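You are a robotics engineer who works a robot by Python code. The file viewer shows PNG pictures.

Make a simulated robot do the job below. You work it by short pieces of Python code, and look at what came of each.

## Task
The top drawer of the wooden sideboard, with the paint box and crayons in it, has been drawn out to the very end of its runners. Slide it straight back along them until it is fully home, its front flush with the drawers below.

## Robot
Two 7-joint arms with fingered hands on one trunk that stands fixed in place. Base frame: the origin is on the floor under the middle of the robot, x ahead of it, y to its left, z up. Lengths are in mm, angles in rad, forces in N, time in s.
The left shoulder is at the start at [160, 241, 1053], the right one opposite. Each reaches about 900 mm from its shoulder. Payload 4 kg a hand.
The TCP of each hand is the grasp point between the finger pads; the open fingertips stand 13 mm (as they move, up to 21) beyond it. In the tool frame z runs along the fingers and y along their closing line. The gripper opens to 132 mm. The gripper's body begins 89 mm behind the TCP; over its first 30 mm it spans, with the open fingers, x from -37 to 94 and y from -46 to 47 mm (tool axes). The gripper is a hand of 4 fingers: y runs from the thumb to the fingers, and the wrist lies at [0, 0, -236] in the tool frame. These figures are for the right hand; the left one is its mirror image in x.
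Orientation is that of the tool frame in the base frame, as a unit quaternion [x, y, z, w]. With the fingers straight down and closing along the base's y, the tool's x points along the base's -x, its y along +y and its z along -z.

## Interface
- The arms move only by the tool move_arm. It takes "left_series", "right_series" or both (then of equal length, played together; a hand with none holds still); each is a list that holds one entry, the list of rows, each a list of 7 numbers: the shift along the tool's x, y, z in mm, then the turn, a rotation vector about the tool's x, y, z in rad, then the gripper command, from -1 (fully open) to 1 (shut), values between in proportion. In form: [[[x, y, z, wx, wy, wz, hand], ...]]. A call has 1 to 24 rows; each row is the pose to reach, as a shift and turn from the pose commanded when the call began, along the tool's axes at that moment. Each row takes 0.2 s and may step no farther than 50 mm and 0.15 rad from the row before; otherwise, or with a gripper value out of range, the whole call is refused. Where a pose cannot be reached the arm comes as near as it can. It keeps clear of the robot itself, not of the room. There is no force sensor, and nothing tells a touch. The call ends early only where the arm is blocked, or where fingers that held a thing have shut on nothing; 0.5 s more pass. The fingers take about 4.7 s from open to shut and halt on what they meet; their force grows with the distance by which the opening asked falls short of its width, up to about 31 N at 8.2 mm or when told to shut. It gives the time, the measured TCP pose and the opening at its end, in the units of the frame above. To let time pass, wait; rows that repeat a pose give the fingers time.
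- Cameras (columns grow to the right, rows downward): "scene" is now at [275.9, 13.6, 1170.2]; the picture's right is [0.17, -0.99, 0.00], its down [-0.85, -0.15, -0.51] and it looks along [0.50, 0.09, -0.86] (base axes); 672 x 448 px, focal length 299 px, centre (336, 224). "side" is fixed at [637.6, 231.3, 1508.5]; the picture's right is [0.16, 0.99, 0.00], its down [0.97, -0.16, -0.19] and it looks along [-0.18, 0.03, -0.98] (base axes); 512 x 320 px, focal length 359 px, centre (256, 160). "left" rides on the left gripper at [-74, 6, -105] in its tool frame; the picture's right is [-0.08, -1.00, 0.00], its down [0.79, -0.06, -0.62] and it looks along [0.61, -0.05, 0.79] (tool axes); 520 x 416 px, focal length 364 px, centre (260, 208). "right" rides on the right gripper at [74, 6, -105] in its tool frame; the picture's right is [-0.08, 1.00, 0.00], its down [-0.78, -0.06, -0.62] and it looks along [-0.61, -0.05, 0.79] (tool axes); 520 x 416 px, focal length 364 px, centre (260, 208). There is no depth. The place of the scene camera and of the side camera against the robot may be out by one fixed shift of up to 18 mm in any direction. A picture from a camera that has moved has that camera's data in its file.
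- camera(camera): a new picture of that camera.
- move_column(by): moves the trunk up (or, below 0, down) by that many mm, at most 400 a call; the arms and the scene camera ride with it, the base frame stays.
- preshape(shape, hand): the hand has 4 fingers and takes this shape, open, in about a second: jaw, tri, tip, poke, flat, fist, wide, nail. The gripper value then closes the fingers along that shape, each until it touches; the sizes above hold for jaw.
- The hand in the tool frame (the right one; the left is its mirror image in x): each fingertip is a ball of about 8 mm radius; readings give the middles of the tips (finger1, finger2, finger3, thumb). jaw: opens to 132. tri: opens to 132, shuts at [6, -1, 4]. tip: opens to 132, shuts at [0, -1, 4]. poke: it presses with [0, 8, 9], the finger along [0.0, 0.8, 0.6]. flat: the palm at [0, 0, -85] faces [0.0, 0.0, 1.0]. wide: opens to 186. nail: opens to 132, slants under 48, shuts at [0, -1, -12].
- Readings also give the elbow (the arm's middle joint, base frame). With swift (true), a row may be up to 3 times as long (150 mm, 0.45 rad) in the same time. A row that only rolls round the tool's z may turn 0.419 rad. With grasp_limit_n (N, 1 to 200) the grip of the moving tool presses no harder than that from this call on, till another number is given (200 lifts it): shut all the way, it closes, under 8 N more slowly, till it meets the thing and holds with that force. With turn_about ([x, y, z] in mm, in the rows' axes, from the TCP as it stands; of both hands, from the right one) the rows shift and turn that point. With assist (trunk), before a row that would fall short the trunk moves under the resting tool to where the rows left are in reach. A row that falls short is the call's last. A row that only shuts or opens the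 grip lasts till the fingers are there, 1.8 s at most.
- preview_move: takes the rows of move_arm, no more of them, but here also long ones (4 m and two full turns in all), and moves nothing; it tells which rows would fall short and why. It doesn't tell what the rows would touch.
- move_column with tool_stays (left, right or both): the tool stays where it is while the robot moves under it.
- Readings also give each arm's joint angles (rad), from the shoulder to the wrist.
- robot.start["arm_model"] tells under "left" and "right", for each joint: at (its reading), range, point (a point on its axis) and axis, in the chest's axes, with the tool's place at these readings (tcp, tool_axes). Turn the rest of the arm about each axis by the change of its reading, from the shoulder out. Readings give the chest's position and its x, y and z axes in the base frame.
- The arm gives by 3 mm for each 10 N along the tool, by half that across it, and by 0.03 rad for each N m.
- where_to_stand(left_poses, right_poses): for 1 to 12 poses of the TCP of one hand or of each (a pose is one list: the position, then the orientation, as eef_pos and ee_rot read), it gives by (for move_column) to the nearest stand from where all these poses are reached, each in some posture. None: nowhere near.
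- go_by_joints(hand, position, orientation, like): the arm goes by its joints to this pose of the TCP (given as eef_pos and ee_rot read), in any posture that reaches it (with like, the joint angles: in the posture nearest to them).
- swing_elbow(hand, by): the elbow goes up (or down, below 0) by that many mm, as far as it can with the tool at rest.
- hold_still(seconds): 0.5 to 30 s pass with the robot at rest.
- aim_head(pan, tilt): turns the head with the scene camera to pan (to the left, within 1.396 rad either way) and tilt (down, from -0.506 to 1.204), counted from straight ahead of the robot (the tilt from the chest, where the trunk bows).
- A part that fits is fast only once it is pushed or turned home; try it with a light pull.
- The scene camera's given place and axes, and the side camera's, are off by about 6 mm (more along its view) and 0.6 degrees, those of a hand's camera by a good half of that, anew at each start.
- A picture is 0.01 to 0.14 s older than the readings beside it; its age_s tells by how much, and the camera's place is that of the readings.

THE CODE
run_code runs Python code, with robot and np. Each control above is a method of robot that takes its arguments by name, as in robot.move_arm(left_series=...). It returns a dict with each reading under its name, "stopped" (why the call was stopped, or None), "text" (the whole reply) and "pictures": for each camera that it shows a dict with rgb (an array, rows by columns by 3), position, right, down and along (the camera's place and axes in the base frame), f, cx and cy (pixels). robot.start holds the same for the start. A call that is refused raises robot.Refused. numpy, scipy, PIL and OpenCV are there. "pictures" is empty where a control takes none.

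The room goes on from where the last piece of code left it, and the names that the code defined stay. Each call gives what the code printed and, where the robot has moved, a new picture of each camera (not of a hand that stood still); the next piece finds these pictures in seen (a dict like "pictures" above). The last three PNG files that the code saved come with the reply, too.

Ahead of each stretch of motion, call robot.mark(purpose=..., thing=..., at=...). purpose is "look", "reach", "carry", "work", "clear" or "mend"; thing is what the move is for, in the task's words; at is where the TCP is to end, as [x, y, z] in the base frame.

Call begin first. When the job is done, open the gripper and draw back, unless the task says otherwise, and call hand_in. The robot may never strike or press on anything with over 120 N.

Request:
begin()

```text
The code runs in /workdir/runs/start0.
time: 0.0
left_eef_pos: [387.9, 374.7, 819.9]
left_ee_rot: [0.0, 1.0, -0.001, -0.002]
left_gripper_width: 131.8
left_shape: jaw
left_fingertips: [[-22.8, 74.1, 4.9], [-0.8, 74.2, 4.8], [23.6, 73.7, 5.5], [0.9, -75.9, 3.7]]
left_joint angles: [2.96, -0.216, -0.719, 2.51, 1.194, -0.59, -0.094]
left_elbow: [377.2, 187.3, 1314.8]
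right_eef_pos: [574.6, 1.4, 852.6]
right_ee_rot: [0.0, 1.0, 0.0, 0.0]
right_gripper_width: 131.7
right_shape: jaw
right_fingertips: [[23.5, 74.0, 4.9], [-0.4, 74.2, 4.6], [-23.2, 74.4, 5.1], [0.2, -74.9, 3.5]]
right_joint angles: [2.806, -0.068, 0.682, 1.698, -0.572, -0.846, -0.607]
right_elbow: [415.6, -198.0, 1279.4]
trunk travel left (down, up): [-73.0, 278.0]
chest position: [140.3, 0.2, 1062.3]
chest axes: [[0.9028, 0.0002, -0.4301], [-0.0002, 1.0, 0.0], [0.4301, 0.0001, 0.9028]]
head pan, tilt: [0.171, 1.035]
at 0 s; pictures: scene, right, left, side
```

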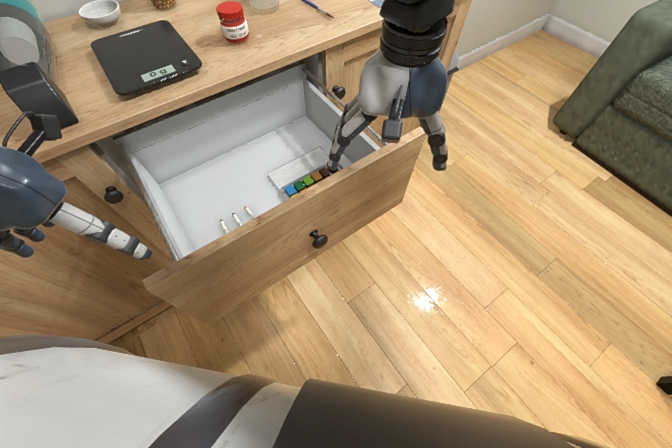

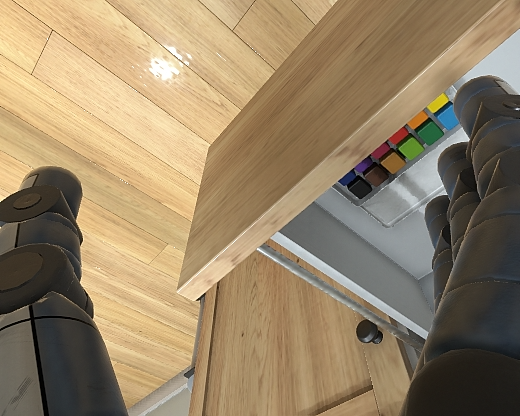

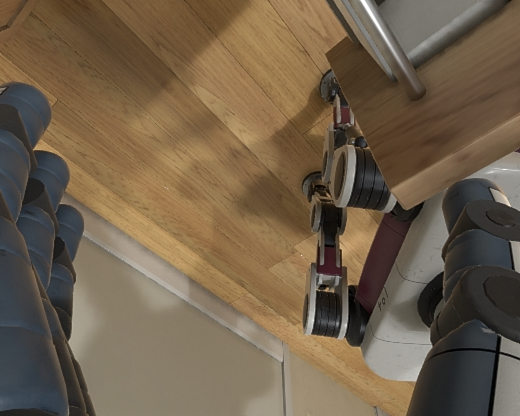

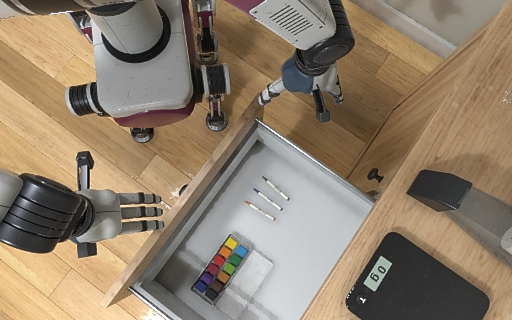

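```python
from PIL import Image
import json
S=robot.start
print(S.keys())
for k,p in S['pictures'].items():
    print(k,{a:b for a,b in p.items() if a!='rgb'})
    Image.fromarray(p['rgb']).resize((p['rgb'].shape[1]*2,p['rgb'].shape[0]*2),Image.LANCZOS).save(f'{k}0.png')
print(S['arm_model'])
import os; print(os.getcwd(), os.listdir('.'))
```

```text
dict_keys(['stopped', 'text', 'time', 'left_eef_pos', 'left_ee_rot', 'left_gripper_width', 'left_shape', 'left_fingertips', 'left_joint angles', 'left_elbow', 'right_eef_pos', 'right_ee_rot', 'right_gripper_width', 'right_shape', 'right_fingertips', 'right_joint angles', 'right_elbow', 'trunk travel left (down, up)', 'chest position', 'chest axes', 'head pan, tilt', 'pictures', 'arm_model'])
scene {'position': array([ 275.9,   13.6, 1170.2]), 'right': array([ 0.17  , -0.9854,  0.    ]), 'down': array([-0.8471, -0.1462, -0.5109]), 'along': array([ 0.5034,  0.0869, -0.8597]), 'f': 298.8, 'cx': 336.0, 'cy': 224.0, 'age_s': 0.043}
right {'position': array([499.6,   5.1, 956.6]), 'right': array([0.0775, 0.9969, 0.0016]), 'down': array([ 0.7845, -0.062 ,  0.617 ]), 'along': array([ 0.6152, -0.0466, -0.787 ]), 'f': 363.7, 'cx': 260.0, 'cy': 208.0, 'age_s': 0.036}
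left {'position': array([461.2, 380.5, 926.7]), 'right': array([ 7.71e-02, -9.97e-01,  6.00e-04]), 'down': array([-0.7843, -0.0604,  0.6174]), 'along': array([-0.6155, -0.0481, -0.7867]), 'f': 363.7, 'cx': 260.0, 'cy': 208.0, 'age_s': 0.044}
side {'position': array([ 637.6,  231.3, 1508.5]), 'right': array([0.1597, 0.9872, 0.    ]), 'down': array([ 0.9701, -0.1569, -0.1852]), 'along': array([-0.1828,  0.0296, -0.9827]), 'f': 358.9, 'cx': 256.0, 'cy': 160.0, 'age_s': 0.03}
{'left': {'at': [2.96008, -0.21607, -0.71908, 2.50996, 1.19293, -0.5901, -0.09477], 'range': [[-1.15192, 2.96706], [-0.40143, 2.56563], [-2.56563, 2.56563], [0.03491, 2.51327], [-2.86234, 2.86234], [-2.00713, 2.00713], [-3.00197, 3.00197]], 'point': [[20.0, 170.2, 0.0], [20.0, 241.2, 0.0], [38.2, 219.1, 98.9], [103.8, 187.2, 329.8], [157.2, 255.2, 268.7], [223.9, 374.3, 102.1], [247.5, 374.2, 52.4]], 'axis': [[0.0, -1.0, 0.0], [-0.9836, 0.0, 0.1806], [-0.1764, 0.2143, -0.9607], [-0.6188, 0.7349, 0.2776], [-0.3096, -0.5529, 0.7736], [0.8993, 0.094, 0.4271], [-0.4291, 0.0014, 0.9033]], 'slides': [False, False, False, False, False, False, False], 'tcp': [325.3, 374.0, -111.4], 'tool_axes': [[-0.9033, 0.0006, -0.4291], [0.0012, 1.0, -0.001], [0.4291, -0.0014, -0.9033]]}, 'right': {'at': [2.80579, -0.06877, 0.6819, 1.6989, -0.57247, -0.84614, -0.60772], 'range': [[-1.15192, 2.96706], [-0.40143, 2.56563], [-2.56563, 2.56563], [0.03491, 2.51327], [-2.86234, 2.86234], [-2.00713, 2.00713], [-3.00197, 3.00197]], 'point': [[20.0, -170.2, 0.0], [20.0, -241.2, 0.0], [53.9, -234.1, 97.0], [154.7, -198.5, 314.2], [235.4, -131.6, 299.5], [379.9, 0.8, 210.1], [403.6, 0.8, 160.5]], 'axis': [[0.0, -1.0, 0.0], [0.9441, 0.0, -0.3295], [0.3287, 0.0687, 0.9419], [-0.6127, 0.7745, 0.1573], [0.6708, 0.6149, -0.4147], [0.7414, -0.5706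, 0.3532], [0.4302, 0.0001, -0.9027]], 'slides': [False, False, False, False, False, False, False], 'tcp': [481.6, 0.8, -3.2], 'tool_axes': [[-0.9027, -0.0004, -0.4302], [-0.0004, 1.0, -0.0001], [0.4302, 0.0001, -0.9027]]}}
/workdir/runs/start0 ['now.json', '.link', 'left0.png', '.new', '.mark', 'side0.png', '.shown', 'right0.png', 'scene0.png', 'printed.txt', 'pics']
at 0 s; pictures: right0.png, left0.png, side0.png
```

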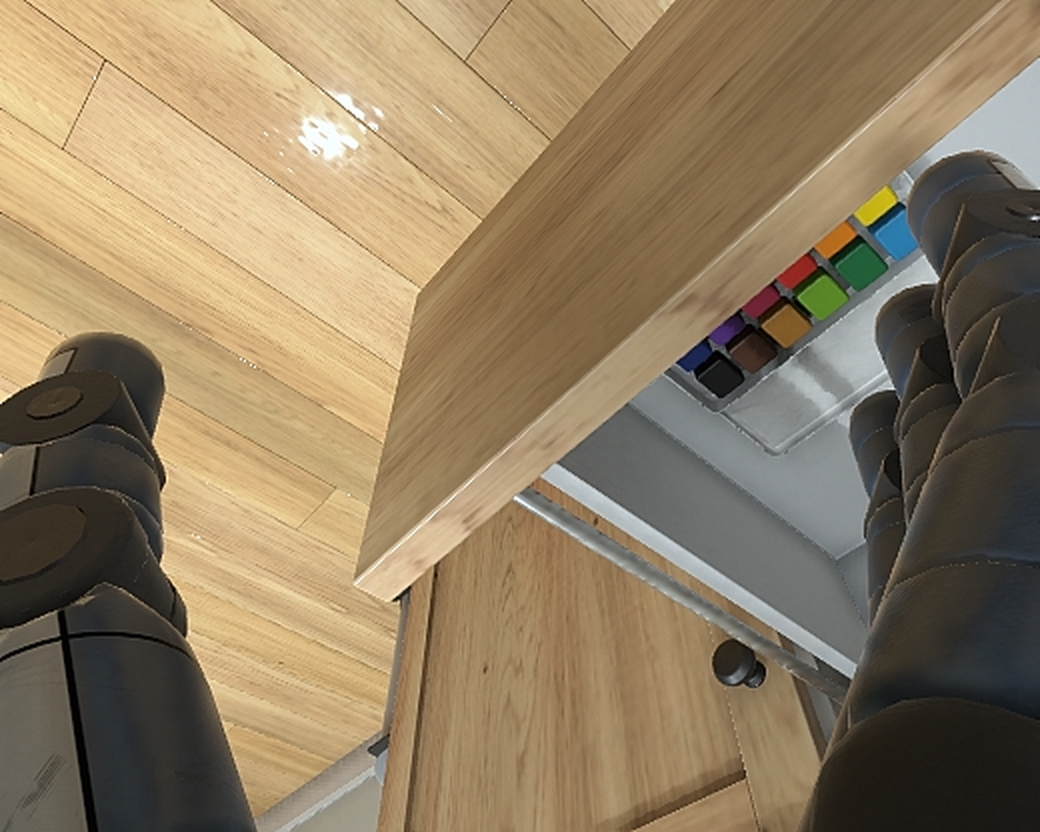

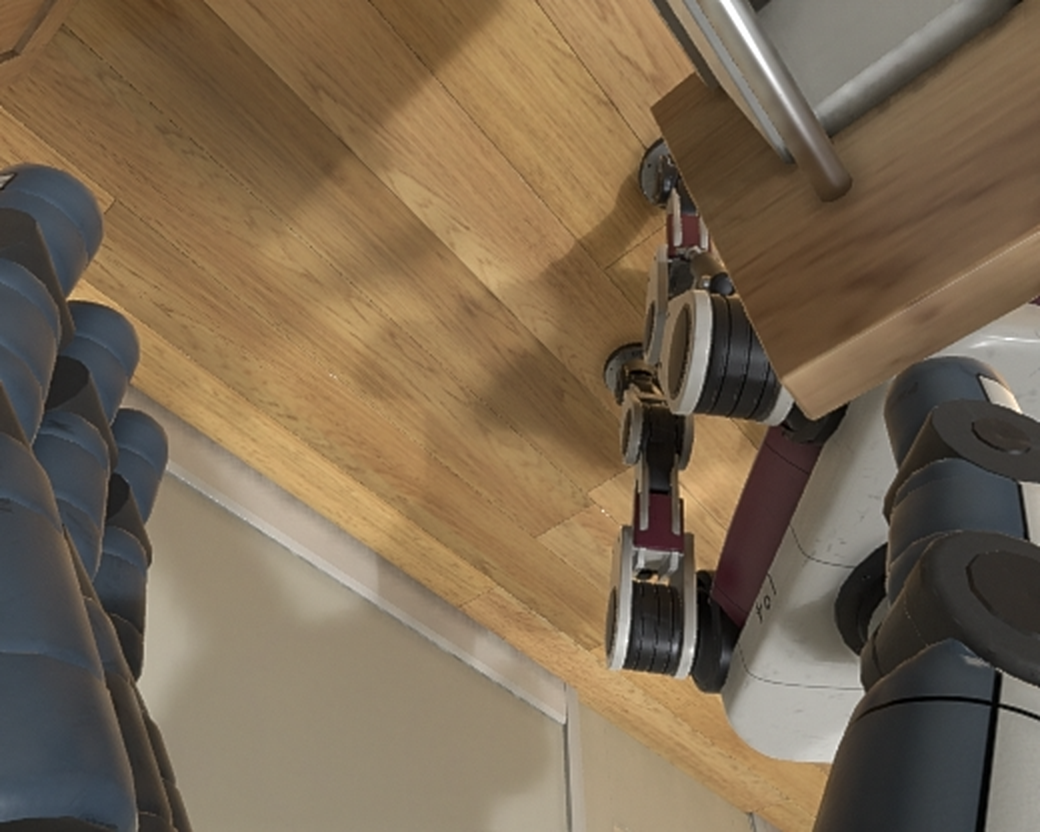

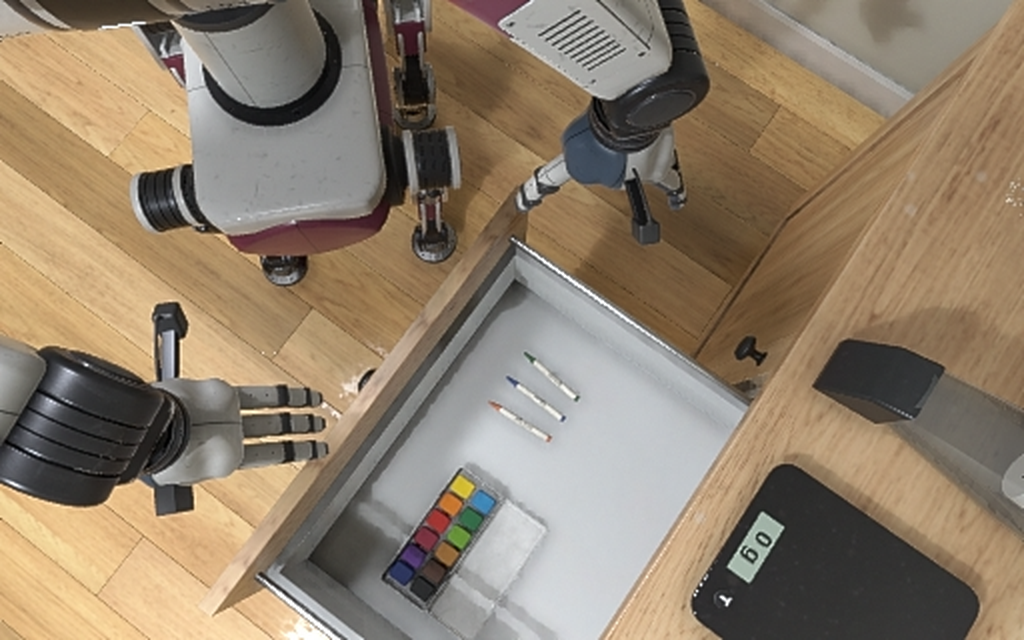

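View /workdir/runs/start0/scene0.png

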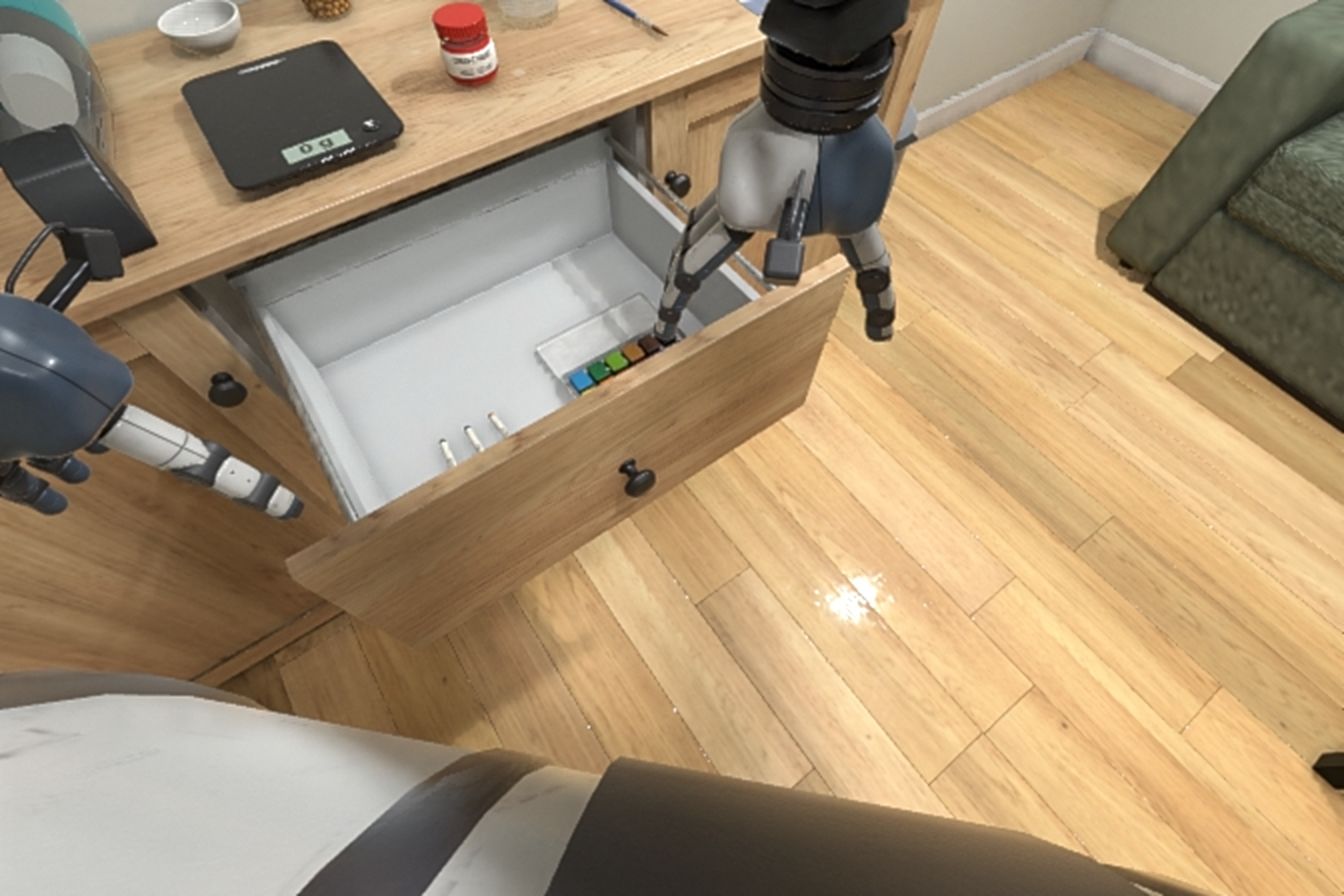

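```python
P0=S['pictures']
def ray(p,u,v,s=1):
    u=(u+0.5)/s-0.5 if s!=1 else u; v=(v+0.5)/s-0.5 if s!=1 else v
    d=np.array(p['along'])+np.array(p['right'])*(u-p['cx'])/p['f']+np.array(p['down'])*(v-p['cy'])/p['f']
    return np.array(p['position'],float),d/np.linalg.norm(d)
def tri(rays):
    A=np.zeros((3,3));b=np.zeros(3)
    for o,d in rays:
        M=np.eye(3)-np.outer(d,d);A+=M;b+=M@o
    x=np.linalg.solve(A,b)
    return x,[round(float(np.linalg.norm(np.cross(x-o,d))),1) for o,d in rays]
def proj(p,X):
    d=np.array(X,float)-p['position'];z=d@p['along']
    return np.array([p['cx']+p['f']*(d@p['right'])/z,p['cy']+p['f']*(d@p['down'])/z])
def onz(r,z):
    o,d=r;return o+d*(z-o[2])/d[2]
pts={
'TR_out':dict(scene=(849,266),right=(355,584),side=(200,607)),
'TR_in':dict(scene=(840,254),right=(390,602),side=(213,616)),
'BR_out':dict(scene=(805,402),right=(419,291)),
'TL_out':dict(scene=(294,580),left=(812,421)),
'TL_in':dict(scene=(286,561),left=(783,380)),
'knob':dict(scene=(640,482),side=(368,380)),
'Lknob':dict(scene=(228,392),side=(746,348)),
'Rknob':dict(scene=(680,184),right=(733,662)),
'blue':dict(scene=(581,379),right=(897,232),side=(482,502)),
'green':dict(scene=(616,361),right=(822,295),side=(458,536)),
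'lcd':dict(scene=(316,147),side=(755,547)),
'btn':dict(scene=(372,125),side=(724,600)),
}
np.set_printoptions(precision=3,suppress=True)
for k,v in pts.items():
    print(k,*tri([ray(P0[c],*uv,2) for c,uv in v.items()]))
def crop(p,box,s,name):
    im=Image.fromarray(p['rgb']).crop(box);im=im.resize((im.width*s,im.height*s),Image.BICUBIC);im.save(name)
crop(P0['scene'],(30,110,230,330),5,'c1.png')
crop(P0['scene'],(260,20,480,260),4,'c2.png')
crop(P0['side'],(240,80,440,260),5,'c3.png')
```

```text
TR_out [730.086 -81.381 773.226] [6.0, 6.5, 8.6]
TR_in [740.371 -69.866 775.624] [5.1, 7.4, 7.5]
BR_out [667.757 -60.754 638.755] [3.6, 3.6]
TL_out [355.58  292.453 778.069] [6.6, 6.6]
TL_in [367.379 304.027 778.151] [6.2, 6.2]
knob [524.274  83.413 679.957] [3.7, 3.7]
Lknob [557.296 523.825 672.102] [1.6, 1.6]
Rknob [1054.425  139.557  605.461] [4.4, 4.4]
blue [681.423 189.915 600.352] [5.6, 8.4, 6.9]
green [716.412 155.943 599.494] [4.8, 8.5, 7.8]
lcd [752.153 439.473 825.463] [3.0, 3.0]
btn [792.656 400.773 827.104] [2.3, 2.3]
at 0 s; pictures: c1.png, c2.png, c3.png
```

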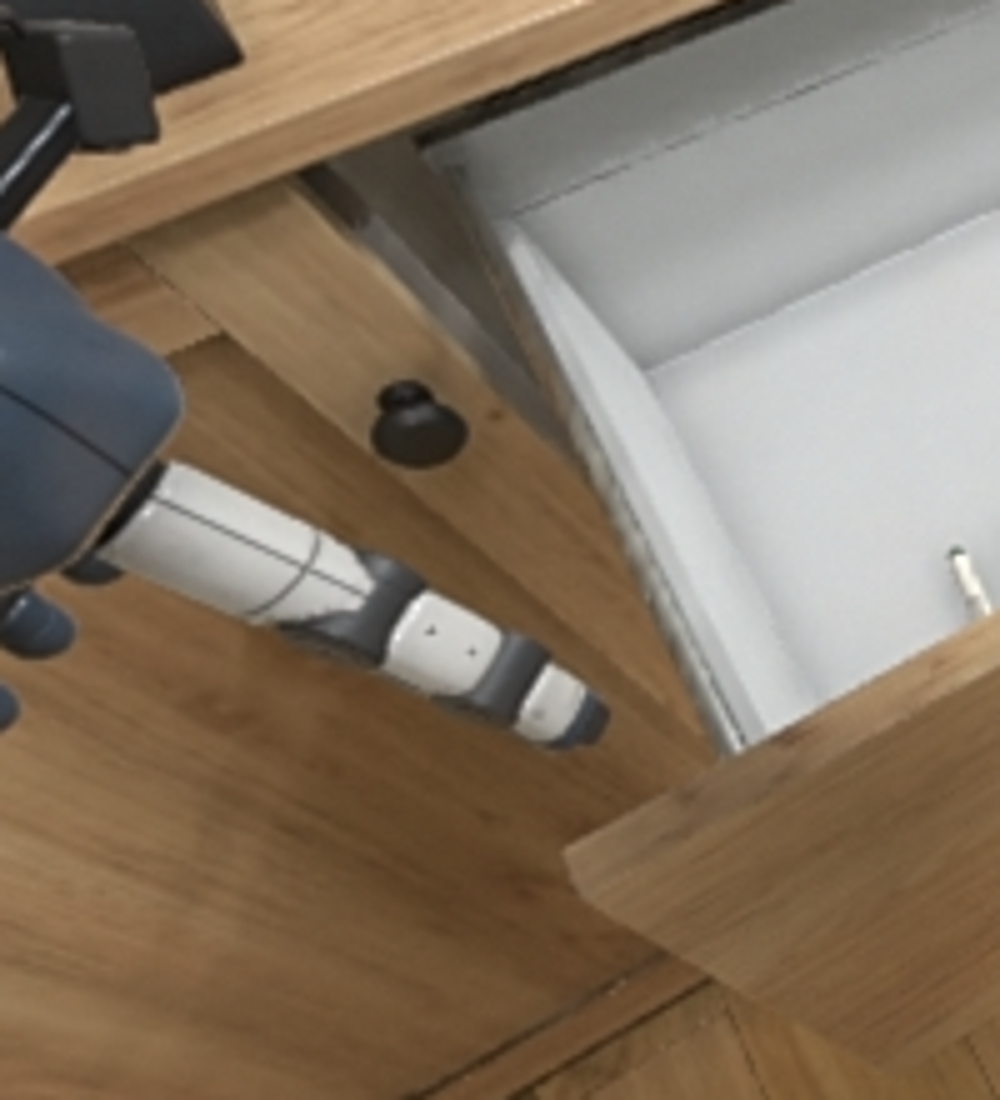

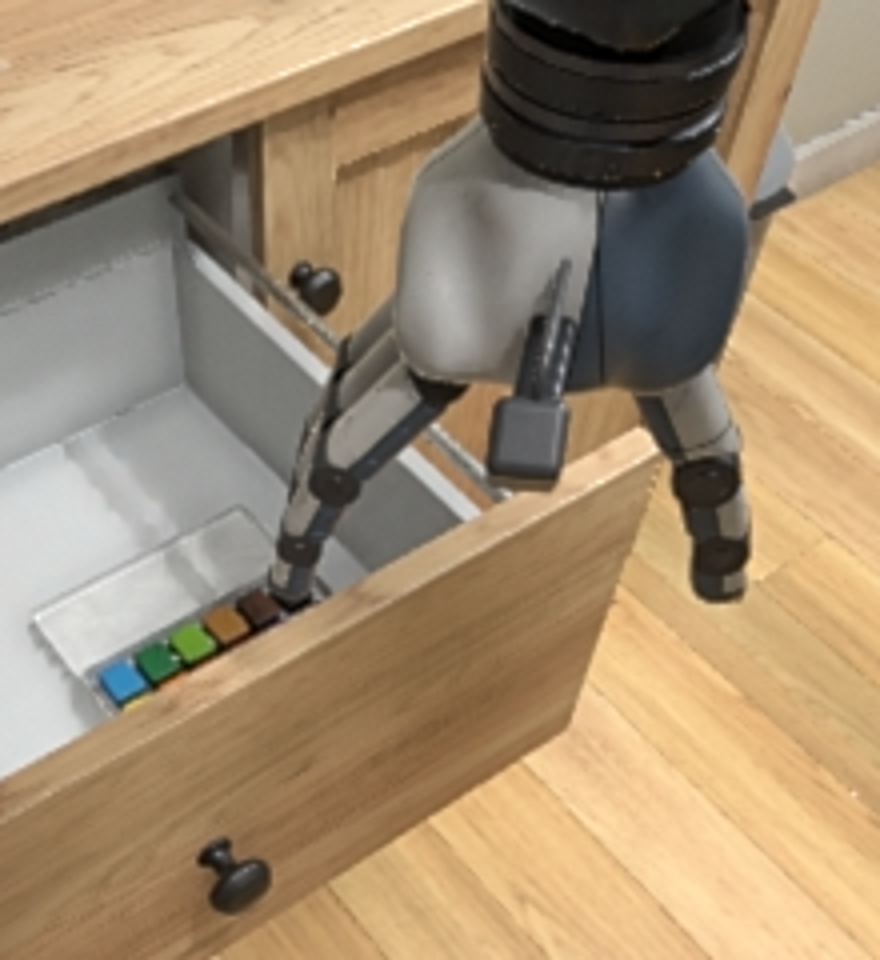

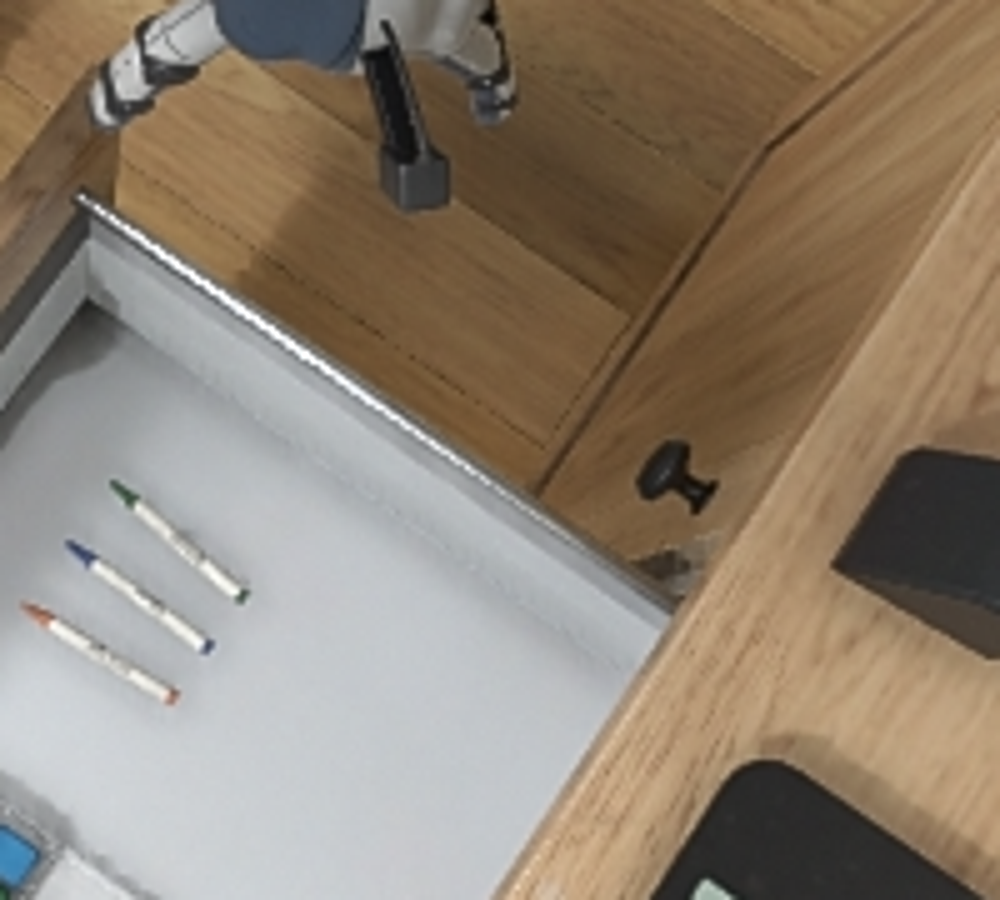

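```python
from scipy.spatial.transform import Rotation as R
from PIL import ImageDraw
def tips(S,h):
    Rm=R.from_quat(S[h+'_ee_rot']).as_matrix()
    return np.array(S[h+'_eef_pos'])+np.array(S[h+'_fingertips'])@Rm.T
def zoom(p,c,half=20,s=8,marks=()):
    x0=int(c[0])-half;y0=int(c[1])-half
    im=Image.fromarray(p['rgb']).crop((x0,y0,x0+2*half,y0+2*half)).resize((2*half*s,2*half*s),Image.BICUBIC)
    d=ImageDraw.Draw(im)
    for x in range(x0,x0+2*half):
        if x%5==0:
            X=(x-x0+0.5)*s; d.line([X,0,X,6],fill='red'); 
            if x%10==0:d.text((X-8,7),str(x),fill='red')
    for y in range(y0,y0+2*half):
        if y%5==0:
            Y=(y-y0+0.5)*s; d.line([0,Y,6,Y],fill='red'); 
            if y%10==0:d.text((8,Y-5),str(y),fill='red')
    for m in marks:
        X=(m[0]-x0+0.5)*s;Y=(m[1]-y0+0.5)*s
        d.ellipse([X-2,Y-2,X+2,Y+2],fill='cyan')
    return im
def sheet(ims,n,name):
    w,h=ims[0].size
    out=Image.new('RGB',(w*n,h*((len(ims)+n-1)//n)))
    for i,im in enumerate(ims): out.paste(im,((i%n)*w,(i//n)*h))
    out.save(name)
TR=tips(S,'right');TL=tips(S,'left')
ims=[]
for c in ['scene','side']:
    m=[proj(P0[c],x) for x in list(TR)+list(TL)]
    print(c,np.array(m))
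    for i in (1,3,5,7): ims.append(zoom(P0[c],m[i],marks=m))
sheet(ims,4,'c1.png')
ims=[]
for k in ['TR_out','BR_out','TL_out','knob','Lknob','Rknob']:
    for c,uv in pts[k].items():
        ms=[(np.array(v[c])+.5)/2-.5 for v in pts.values() if c in v]
        ims.append(zoom(P0[c],np.array(uv)/2,marks=ms))
sheet(ims,4,'c2.png')
```

```text
scene [[325.987 169.093]
 [328.927 156.49 ]
 [331.588 145.479]
 [433.453 169.716]
 [ 41.061 226.759]
 [ 29.915 240.674]
 [ 17.79  257.385]
 [132.498 258.921]]
side [[164.875 194.19 ]
 [166.424 207.072]
 [168.032 219.541]
 [ 84.423 219.934]
 [343.784  98.132]
 [341.653  87.989]
 [338.935  77.068]
 [269.117  98.115]]
at 0 s; pictures: c1.png, c2.png
```

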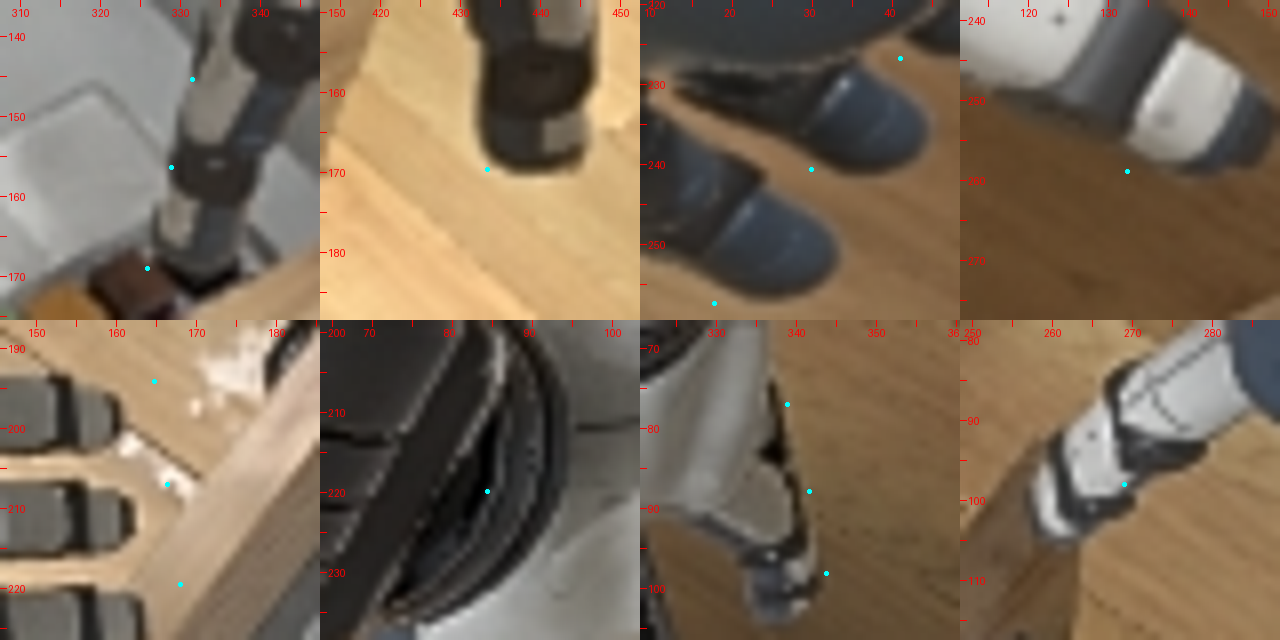

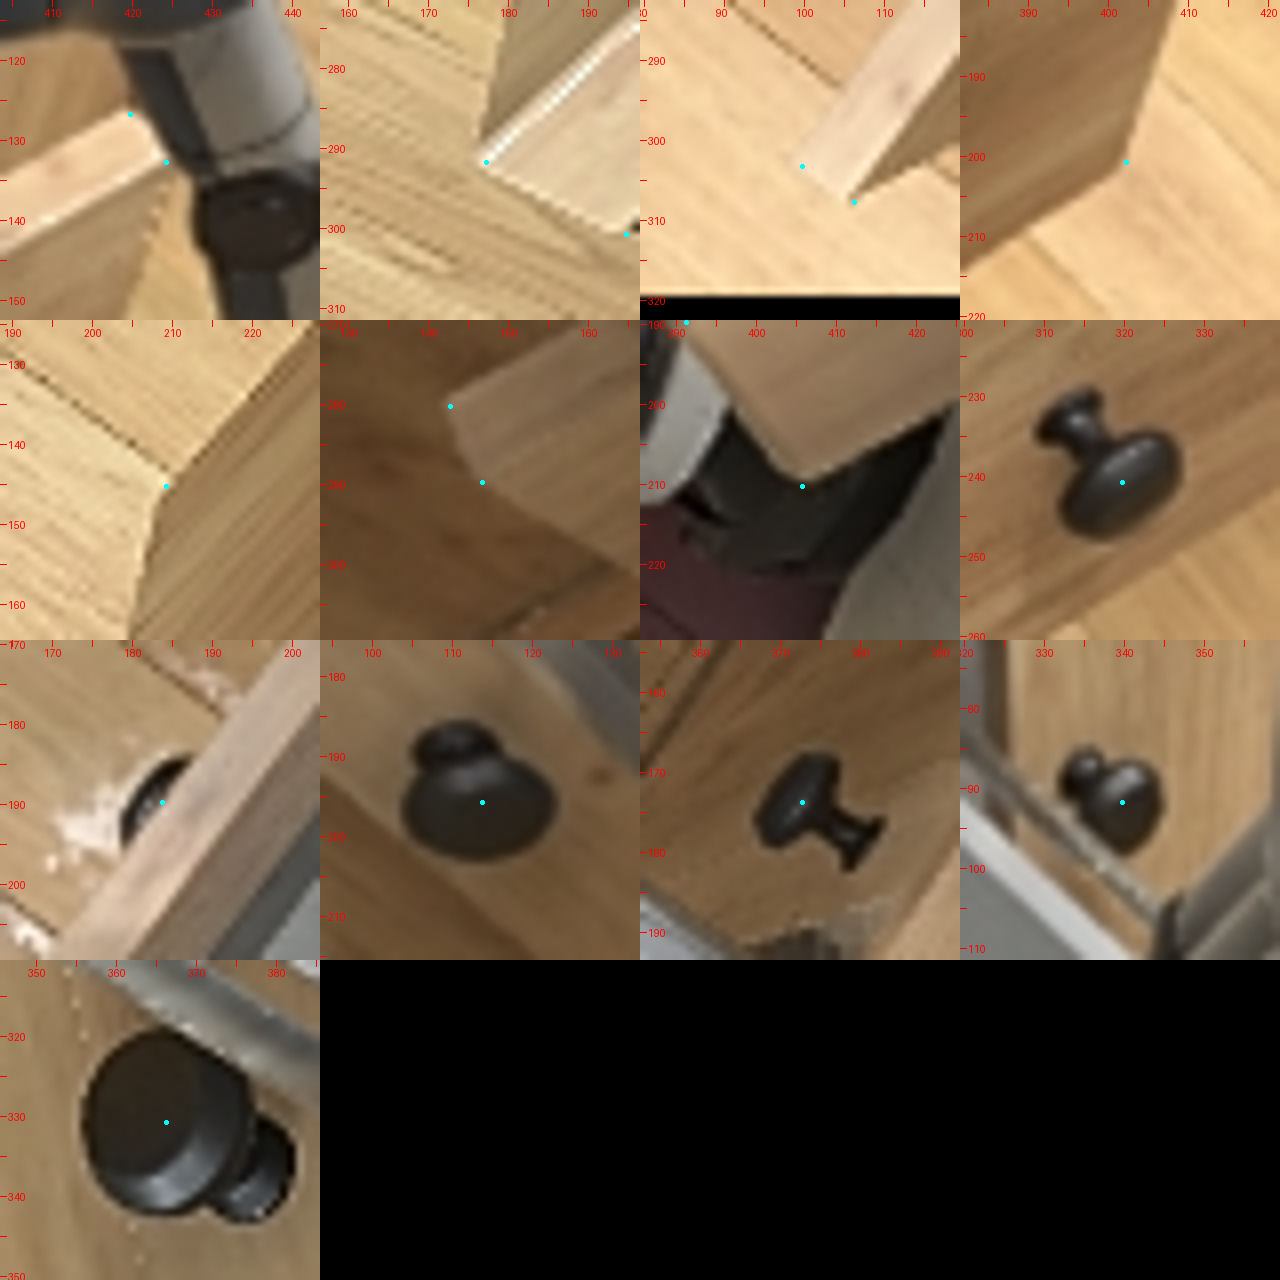

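```python
ims=[]
for c,T in [('right',TR),('left',TL)]:
    m=[proj(P0[c],x) for x in T]
    print(c,np.array(m))
    for i in range(4): ims.append(zoom(P0[c],m[i],half=40,s=4,marks=m))
sheet(ims,4,'c1.png')
ims=[zoom(P0['scene'],c) for c in [(208,322),(90,146),(325,52),(45,155),(200,100),(365,28),(110,335),(160,305)]]
ims+=[zoom(P0['side'],c) for c in [(310,300),(375,202),(435,112),(495,20)]]
ims+=[zoom(P0['left'],(326,54)),zoom(P0['left'],(391,190)),zoom(P0['right'],(372,386)),zoom(P0['scene'],(344,62))]
sheet(ims,4,'c2.png')
```

```text
right [[495.534 108.723]
 [474.853 173.415]
 [458.198 221.583]
 [ 63.009 200.488]]
left [[ 33.859 102.496]
 [ 52.228 162.28 ]
 [ 71.025 214.403]
 [461.753 194.709]]
at 0 s; pictures: c1.png, c2.png
```

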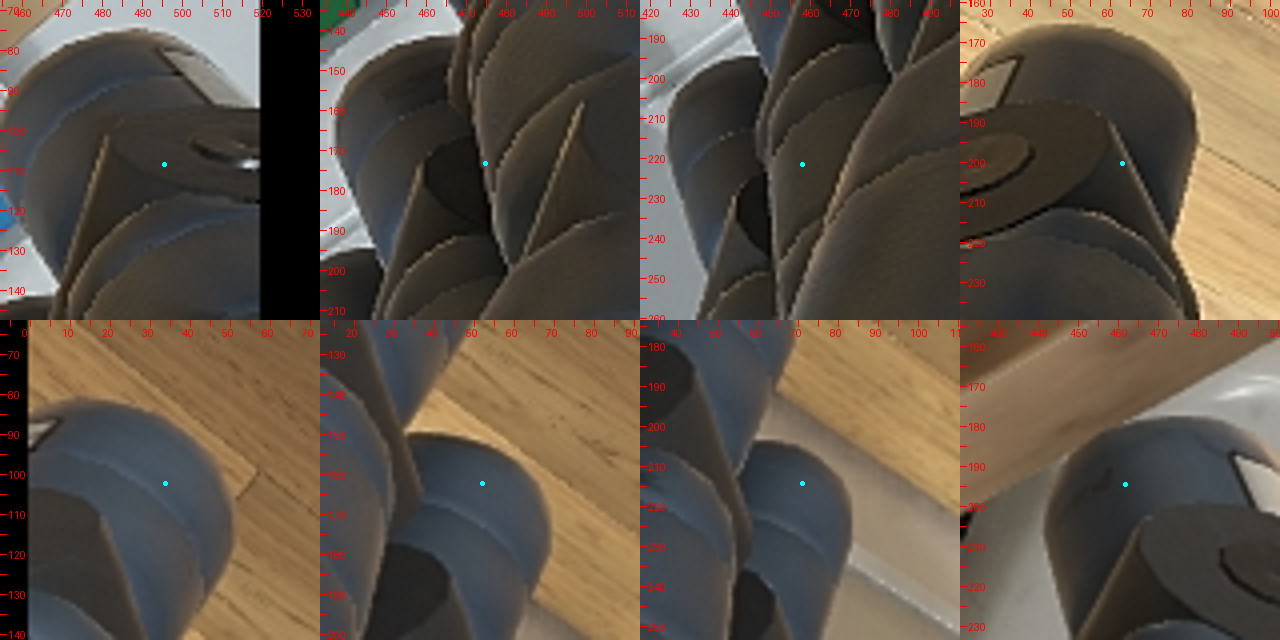

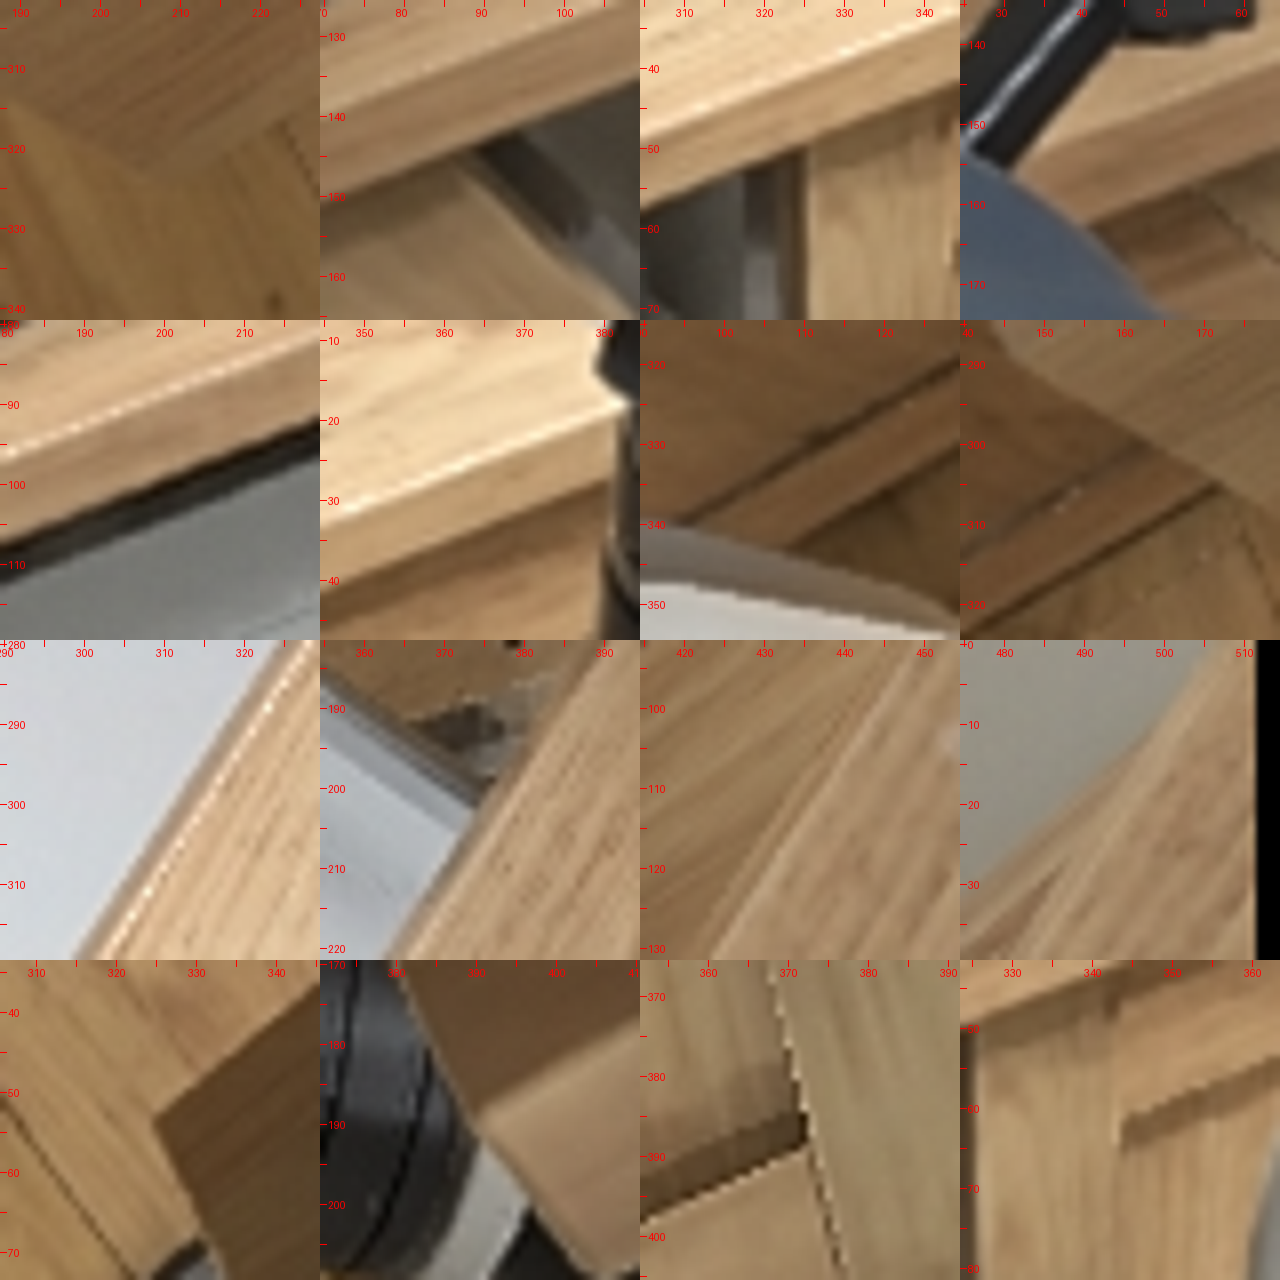

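```python
from scipy.optimize import least_squares
cams=['scene','side','right','left']
def projc(p,X,c):
    # c: dpos in cam axes(3), drot (3), k1
    M=np.array([p['right'],p['down'],p['along']])
    d=M@(np.array(X,float)-p['position'])-c[:3]
    d=R.from_rotvec(c[3:6]).apply(d)
    xy=d[:2]/d[2]; xy=xy*(1+c[6]*(xy@xy))
    return np.array([p['cx']-.5,p['cy']-.5])+p['f']*xy
names=['yaw','ox','oy','zt','W','H','T','kz','kd','L','dl','dz','dr','dzr','ov','ztop','tt']
x0=[np.pi/4,543,105,776,530,190,18,680,22,340,40,670,40,670,15,805,25]
free={'blue':[681,190,600],'green':[716,156,600],'lcd':[752,439,825],'btn':[792,400,827]}
def unpack(x):
    g=dict(zip(names,x));i=len(names)
    C={c:x[i+7*j:i+7*j+7] for j,c in enumerate(cams)};i+=28
    F={k:x[i+3*j:i+3*j+3] for j,k in enumerate(free)};i+=3*len(free)
    return g,C,F,x[i:i+3]
def frame(g):
    n=np.array([np.cos(g['yaw']),np.sin(g['yaw']),0]);u=np.array([n[1],-n[0],0]);o=np.array([g['ox'],g['oy'],0])
    return (lambda a,b,z:o+a*u+b*n+np.array([0,0,z])),n,u
def res(x,verbose=False):
    g,C,F,sh=unpack(x);W,n,u=frame(g);r=[];w=g['W']/2;zt=g['zt'];zb=zt-g['H'];L=g['L']
    def ob(c,X,uv,s=0.8,nm=''):
        e=(projc(P0[c],X,C[c])-uv);r.extend(e/s)
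        if verbose:print(c,uv,e)
    def ln(c,A,B,uv,s=0.8):
        ts=np.linspace(0,1,12);Q=np.array([projc(P0[c],A+(B-A)*t,C[c]) for t in ts])
        i=np.argmin(np.linalg.norm((Q[1:]+Q[:-1])/2-uv,axis=1));d=Q[i+1]-Q[i];d/=np.linalg.norm(d)
        e=(np.array(uv)-Q[i])@[-d[1],d[0]];r.append(e/s)
        if verbose:print('line',c,uv,round(e,2))
    ob('scene',W(w,0,zt),(425,132.5));ob('right',W(w,0,zt),(176.5,292));ob('side',W(w,0,zt),(99.3,303))
    ob('scene',W(w,g['T'],zt),(419.7,126));ob('right',W(w,g['T'],zt),(194.5,301.5));ob('side',W(w,g['T'],zt),(105.5,307.8))
    ob('scene',W(w,0,zb),(402,201.5));ob('right',W(w,0,zb),(209,145.3))
    ob('scene',W(-w,0,zt),(146.8,290));ob('left',W(-w,0,zt),(405.5,210.5))
    ob('scene',W(-w,g['T'],zt),(142.5,280));ob('left',W(-w,g['T'],zt),(390,189.5))
    ob('scene',W(-w,0,zb),(207.5,324));ob('left',W(-w,g['T'],zb),(324.7,53.5))
    ob('scene',W(0,-g['kd'],g['kz']),(319.6,241));ob('scene',W(0,-1,g['kz']),(313,232.7));ob('side',W(0,-g['kd'],g['kz']),(184,190.5),1.5)
    ob('scene',W(-w-g['dl'],L-g['kd'],g['dz']),(113.2,196));ob('side',W(-w-g['dl'],L-g['kd'],g['dz']),(372,173.5))
    ob('scene',W(-w-g['dl'],L-1,g['dz']),(110.5,189));ob('side',W(-w-g['dl'],L-1,g['dz']),(380.3,178.7))
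    ob('scene',W(w+g['dr'],L-g['kd'],g['dzr']),(339.7,92.3));ob('right',W(w+g['dr'],L-g['kd'],g['dzr']),(366.3,330.7))
    ob('scene',W(w+g['dr'],L-1,g['dzr']),(334.8,88.3));ob('right',W(w+g['dr'],L-1,g['dzr']),(376.5,336.3))
    r.append((g['dl']-g['dr'])/2);r.append((g['dz']-g['dzr'])/2)
    for uv in [(87,146.5),(100,159)]: ln('scene',W(-w-3,L,zt),W(-w-3,L,500),uv,1.2)
    for uv in [(325.3,52),(325.5,70)]: ln('scene',W(w+3,L,zt),W(w+3,L,500),uv,1.2)
    A=W(-750,L-g['ov'],g['ztop']);B=W(600,L-g['ov'],g['ztop']);dz=np.array([0,0,g['tt']]);A2=W(-400,L-g['ov'],g['ztop'])
    for uv in [(45,151),(90,133),(200,88.7),(325,39.3),(365,24.7)]: ln('scene',A2,B,uv)
    for uv in [(45,161),(90,143.5),(200,99),(325,49.7),(365,33.7)]: ln('scene',A2-dz,B-dz,uv)
    for uv in [(308,310.5),(323,287.5),(381,199),(436,113.5),(490,27)]: ln('side',A,B,uv,1.2)
    for k in free:
        for c,uv in pts[k].items(): ob(c,F[k],(np.array(uv)+.5)/2-.5,1.2)
    for c,X,uv in [('scene',TR[0],(332.5,165)),('scene',TR[3],(439,164)),('scene',TL[1],(37,234.5)),('scene',TL[2],(25.5,249.5)),('scene',TL[3],(143,253)),('side',TR[0],(156.5,198.7)),('side',TR[1],(158,211.7)),('side',TR[2],(159.5,224.5)),('side',TL[0],(337,100)),('side',TL[3],(262,101.5))]:
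        ob(c,X,uv,1.5)
    for c in cams:
        p=P0[c];M=np.array([p['right'],p['down'],p['along']])
        if c in('scene','side'):
            r.extend((C[c][:3]-M@sh)/np.array([4,4,7]));r.extend(C[c][3:6]/0.008)
        else:
            r.extend(C[c][:3]/np.array([2.5,2.5,4]));r.extend(C[c][3:6]/0.005)
        r.append(C[c][6]/0.04)
    r.extend(sh/10)
    return np.array(r)
X0=np.array(x0+[0]*28+sum(free.values(),[])+[0,0,0],float)
sol=least_squares(res,X0,x_scale='jac',loss='soft_l1')
g,C,F,sh=unpack(sol.x)
sd=np.sqrt(np.diag(np.linalg.inv(sol.jac.T@sol.jac)))
for k,s in zip(names,sd):print(k,round(g[k],4),'+-',round(s,4))
print(C,F,sh,sol.cost)
res(sol.x,True)
W,n,u=frame(g);print('knob',W(0,-g['kd'],g['kz']),n)
```

```text
yaw 0.7863 +- 0.0037
ox 535.6704 +- 1.4333
oy 111.5647 +- 1.2514
zt 775.4407 +- 2.1889
W 523.0302 +- 3.1374
H 232.9953 +- 3.0716
T 16.9952 +- 0.5912
kz 659.4139 +- 3.781
kd 23.5468 +- 1.1534
L 336.9057 +- 2.8517
dl 30.5775 +- 1.5917
dz 658.9137 +- 3.9831
dr 31.5522 +- 1.9521
dzr 658.9483 +- 3.7839
ov 7.6898 +- 2.2762
ztop 795.0677 +- 3.2212
tt 19.339 +- 1.4655
{'scene': array([-12.048,   3.174,  -4.638,   0.011,  -0.007,  -0.002,  -0.   ]), 'side': array([10.147, -5.634,  7.834, -0.004, -0.004, -0.003, -0.002]), 'right': array([ 1.234,  0.649,  1.1  ,  0.   , -0.005,  0.006, -0.001]), 'left': array([-0.02 , -2.973,  2.686,  0.001,  0.001,  0.002,  0.022])} {'blue': array([680.482, 200.401, 584.043]), 'green': array([715.063, 165.439, 586.475]), 'lcd': array([748.66 , 452.747, 815.   ]), 'btn': array([789.299, 413.413, 816.313])} [-4.652 10.568 -1.622] 16.659626093499416
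scene (425, 132.5) [ 0.648 -0.912]
right (176.5, 292) [-0.166  0.201]
side (99.3, 303) [-0.267 -0.496]
scene (419.7, 126) [-0.36   0.385]
right (194.5, 301.5) [ 0.042 -0.267]
side (105.5, 307.8) [0.364 0.175]
scene (402, 201.5) [-0.678  0.269]
right (209, 145.3) [-0.125  0.773]
scene (146.8, 290) [-0.346 -0.2  ]
left (405.5, 210.5) [ 0.288 -0.441]
scene (142.5, 280) [-0.051  0.007]
left (390, 189.5) [-0.204  0.139]
scene (207.5, 324) [1.163 1.281]
left (324.7, 53.5) [-0.128  0.287]
scene (319.6, 241) [-0.097  0.043]
scene (313, 232.7) [ 0.027 -0.088]
side (184, 190.5) [0.486 0.157]
scene (113.2, 196) [0.1   0.083]
side (372, 173.5) [ 0.032 -0.334]
scene (110.5, 189) [-0.18  -0.022]
side (380.3, 178.7) [-0.202 -0.063]
scene (339.7, 92.3) [ 0.182 -0.256]
right (366.3, 330.7) [ 0.307 -0.437]
scene (334.8, 88.3) [ 0.171 -0.66 ]
right (376.5, 336.3) [ 0.058 -0.121]
line scene (87, 146.5) 0.67
line scene (100, 159) 0.16
line scene (325.3, 52) -0.24
line scene (325.5, 70) 0.01
line scene (45, 151) 1.18
line scene (90, 133) 0.75
line scene (200, 88.7) -0.62
line scene (325, 39.3) -1.3
line scene (365, 24.7) -0.4
line scene (45, 161) -0.31
line scene (90, 143.5) 0.16
line scene (200, 99) -0.32
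line scene (325, 49.7) 0.29
line scene (365, 33.7) 0.28
line side (308, 310.5) 0.17
line side (323, 287.5) 0.07
line side (381, 199) -0.62
line side (436, 113.5) -0.46
line side (490, 27) 1.04
scene [290.25 189.25] [0.627 0.724]
right [448.25 115.75] [0.312 0.163]
side [240.75 250.75] [-0.006  0.196]
scene [307.75 180.25] [ 0.116 -0.086]
right [410.75 147.25] [ 0.003 -0.037]
side [228.75 267.75] [ 0.084 -0.031]
scene [157.75  73.25] [ 0.182 -0.067]
side [377.25 273.25] [ 0.133 -0.143]
scene [185.75  62.25] [-0.298  0.103]
side [361.75 299.75] [-0.212  0.204]
scene (332.5, 165) [-0.688 -1.462]
scene (439, 164) [-0.881  0.068]
scene (37, 234.5) [0.892 0.548]
scene (25.5, 249.5) [0.856 2.103]
scene (143, 253) [-2.021 -0.219]
side (156.5, 198.7) [-0.234  0.318]
side (158, 211.7) [-0.181  0.399]
side (159.5, 224.5) [-0.058  0.26 ]
side (337, 100) [0.426 1.054]
side (262, 101.5) [ 0.078 -0.274]
knob [519.035  94.9   659.414] [0.706 0.708 0.   ]
at 0 s; pictures: none, as the robot has not moved
```

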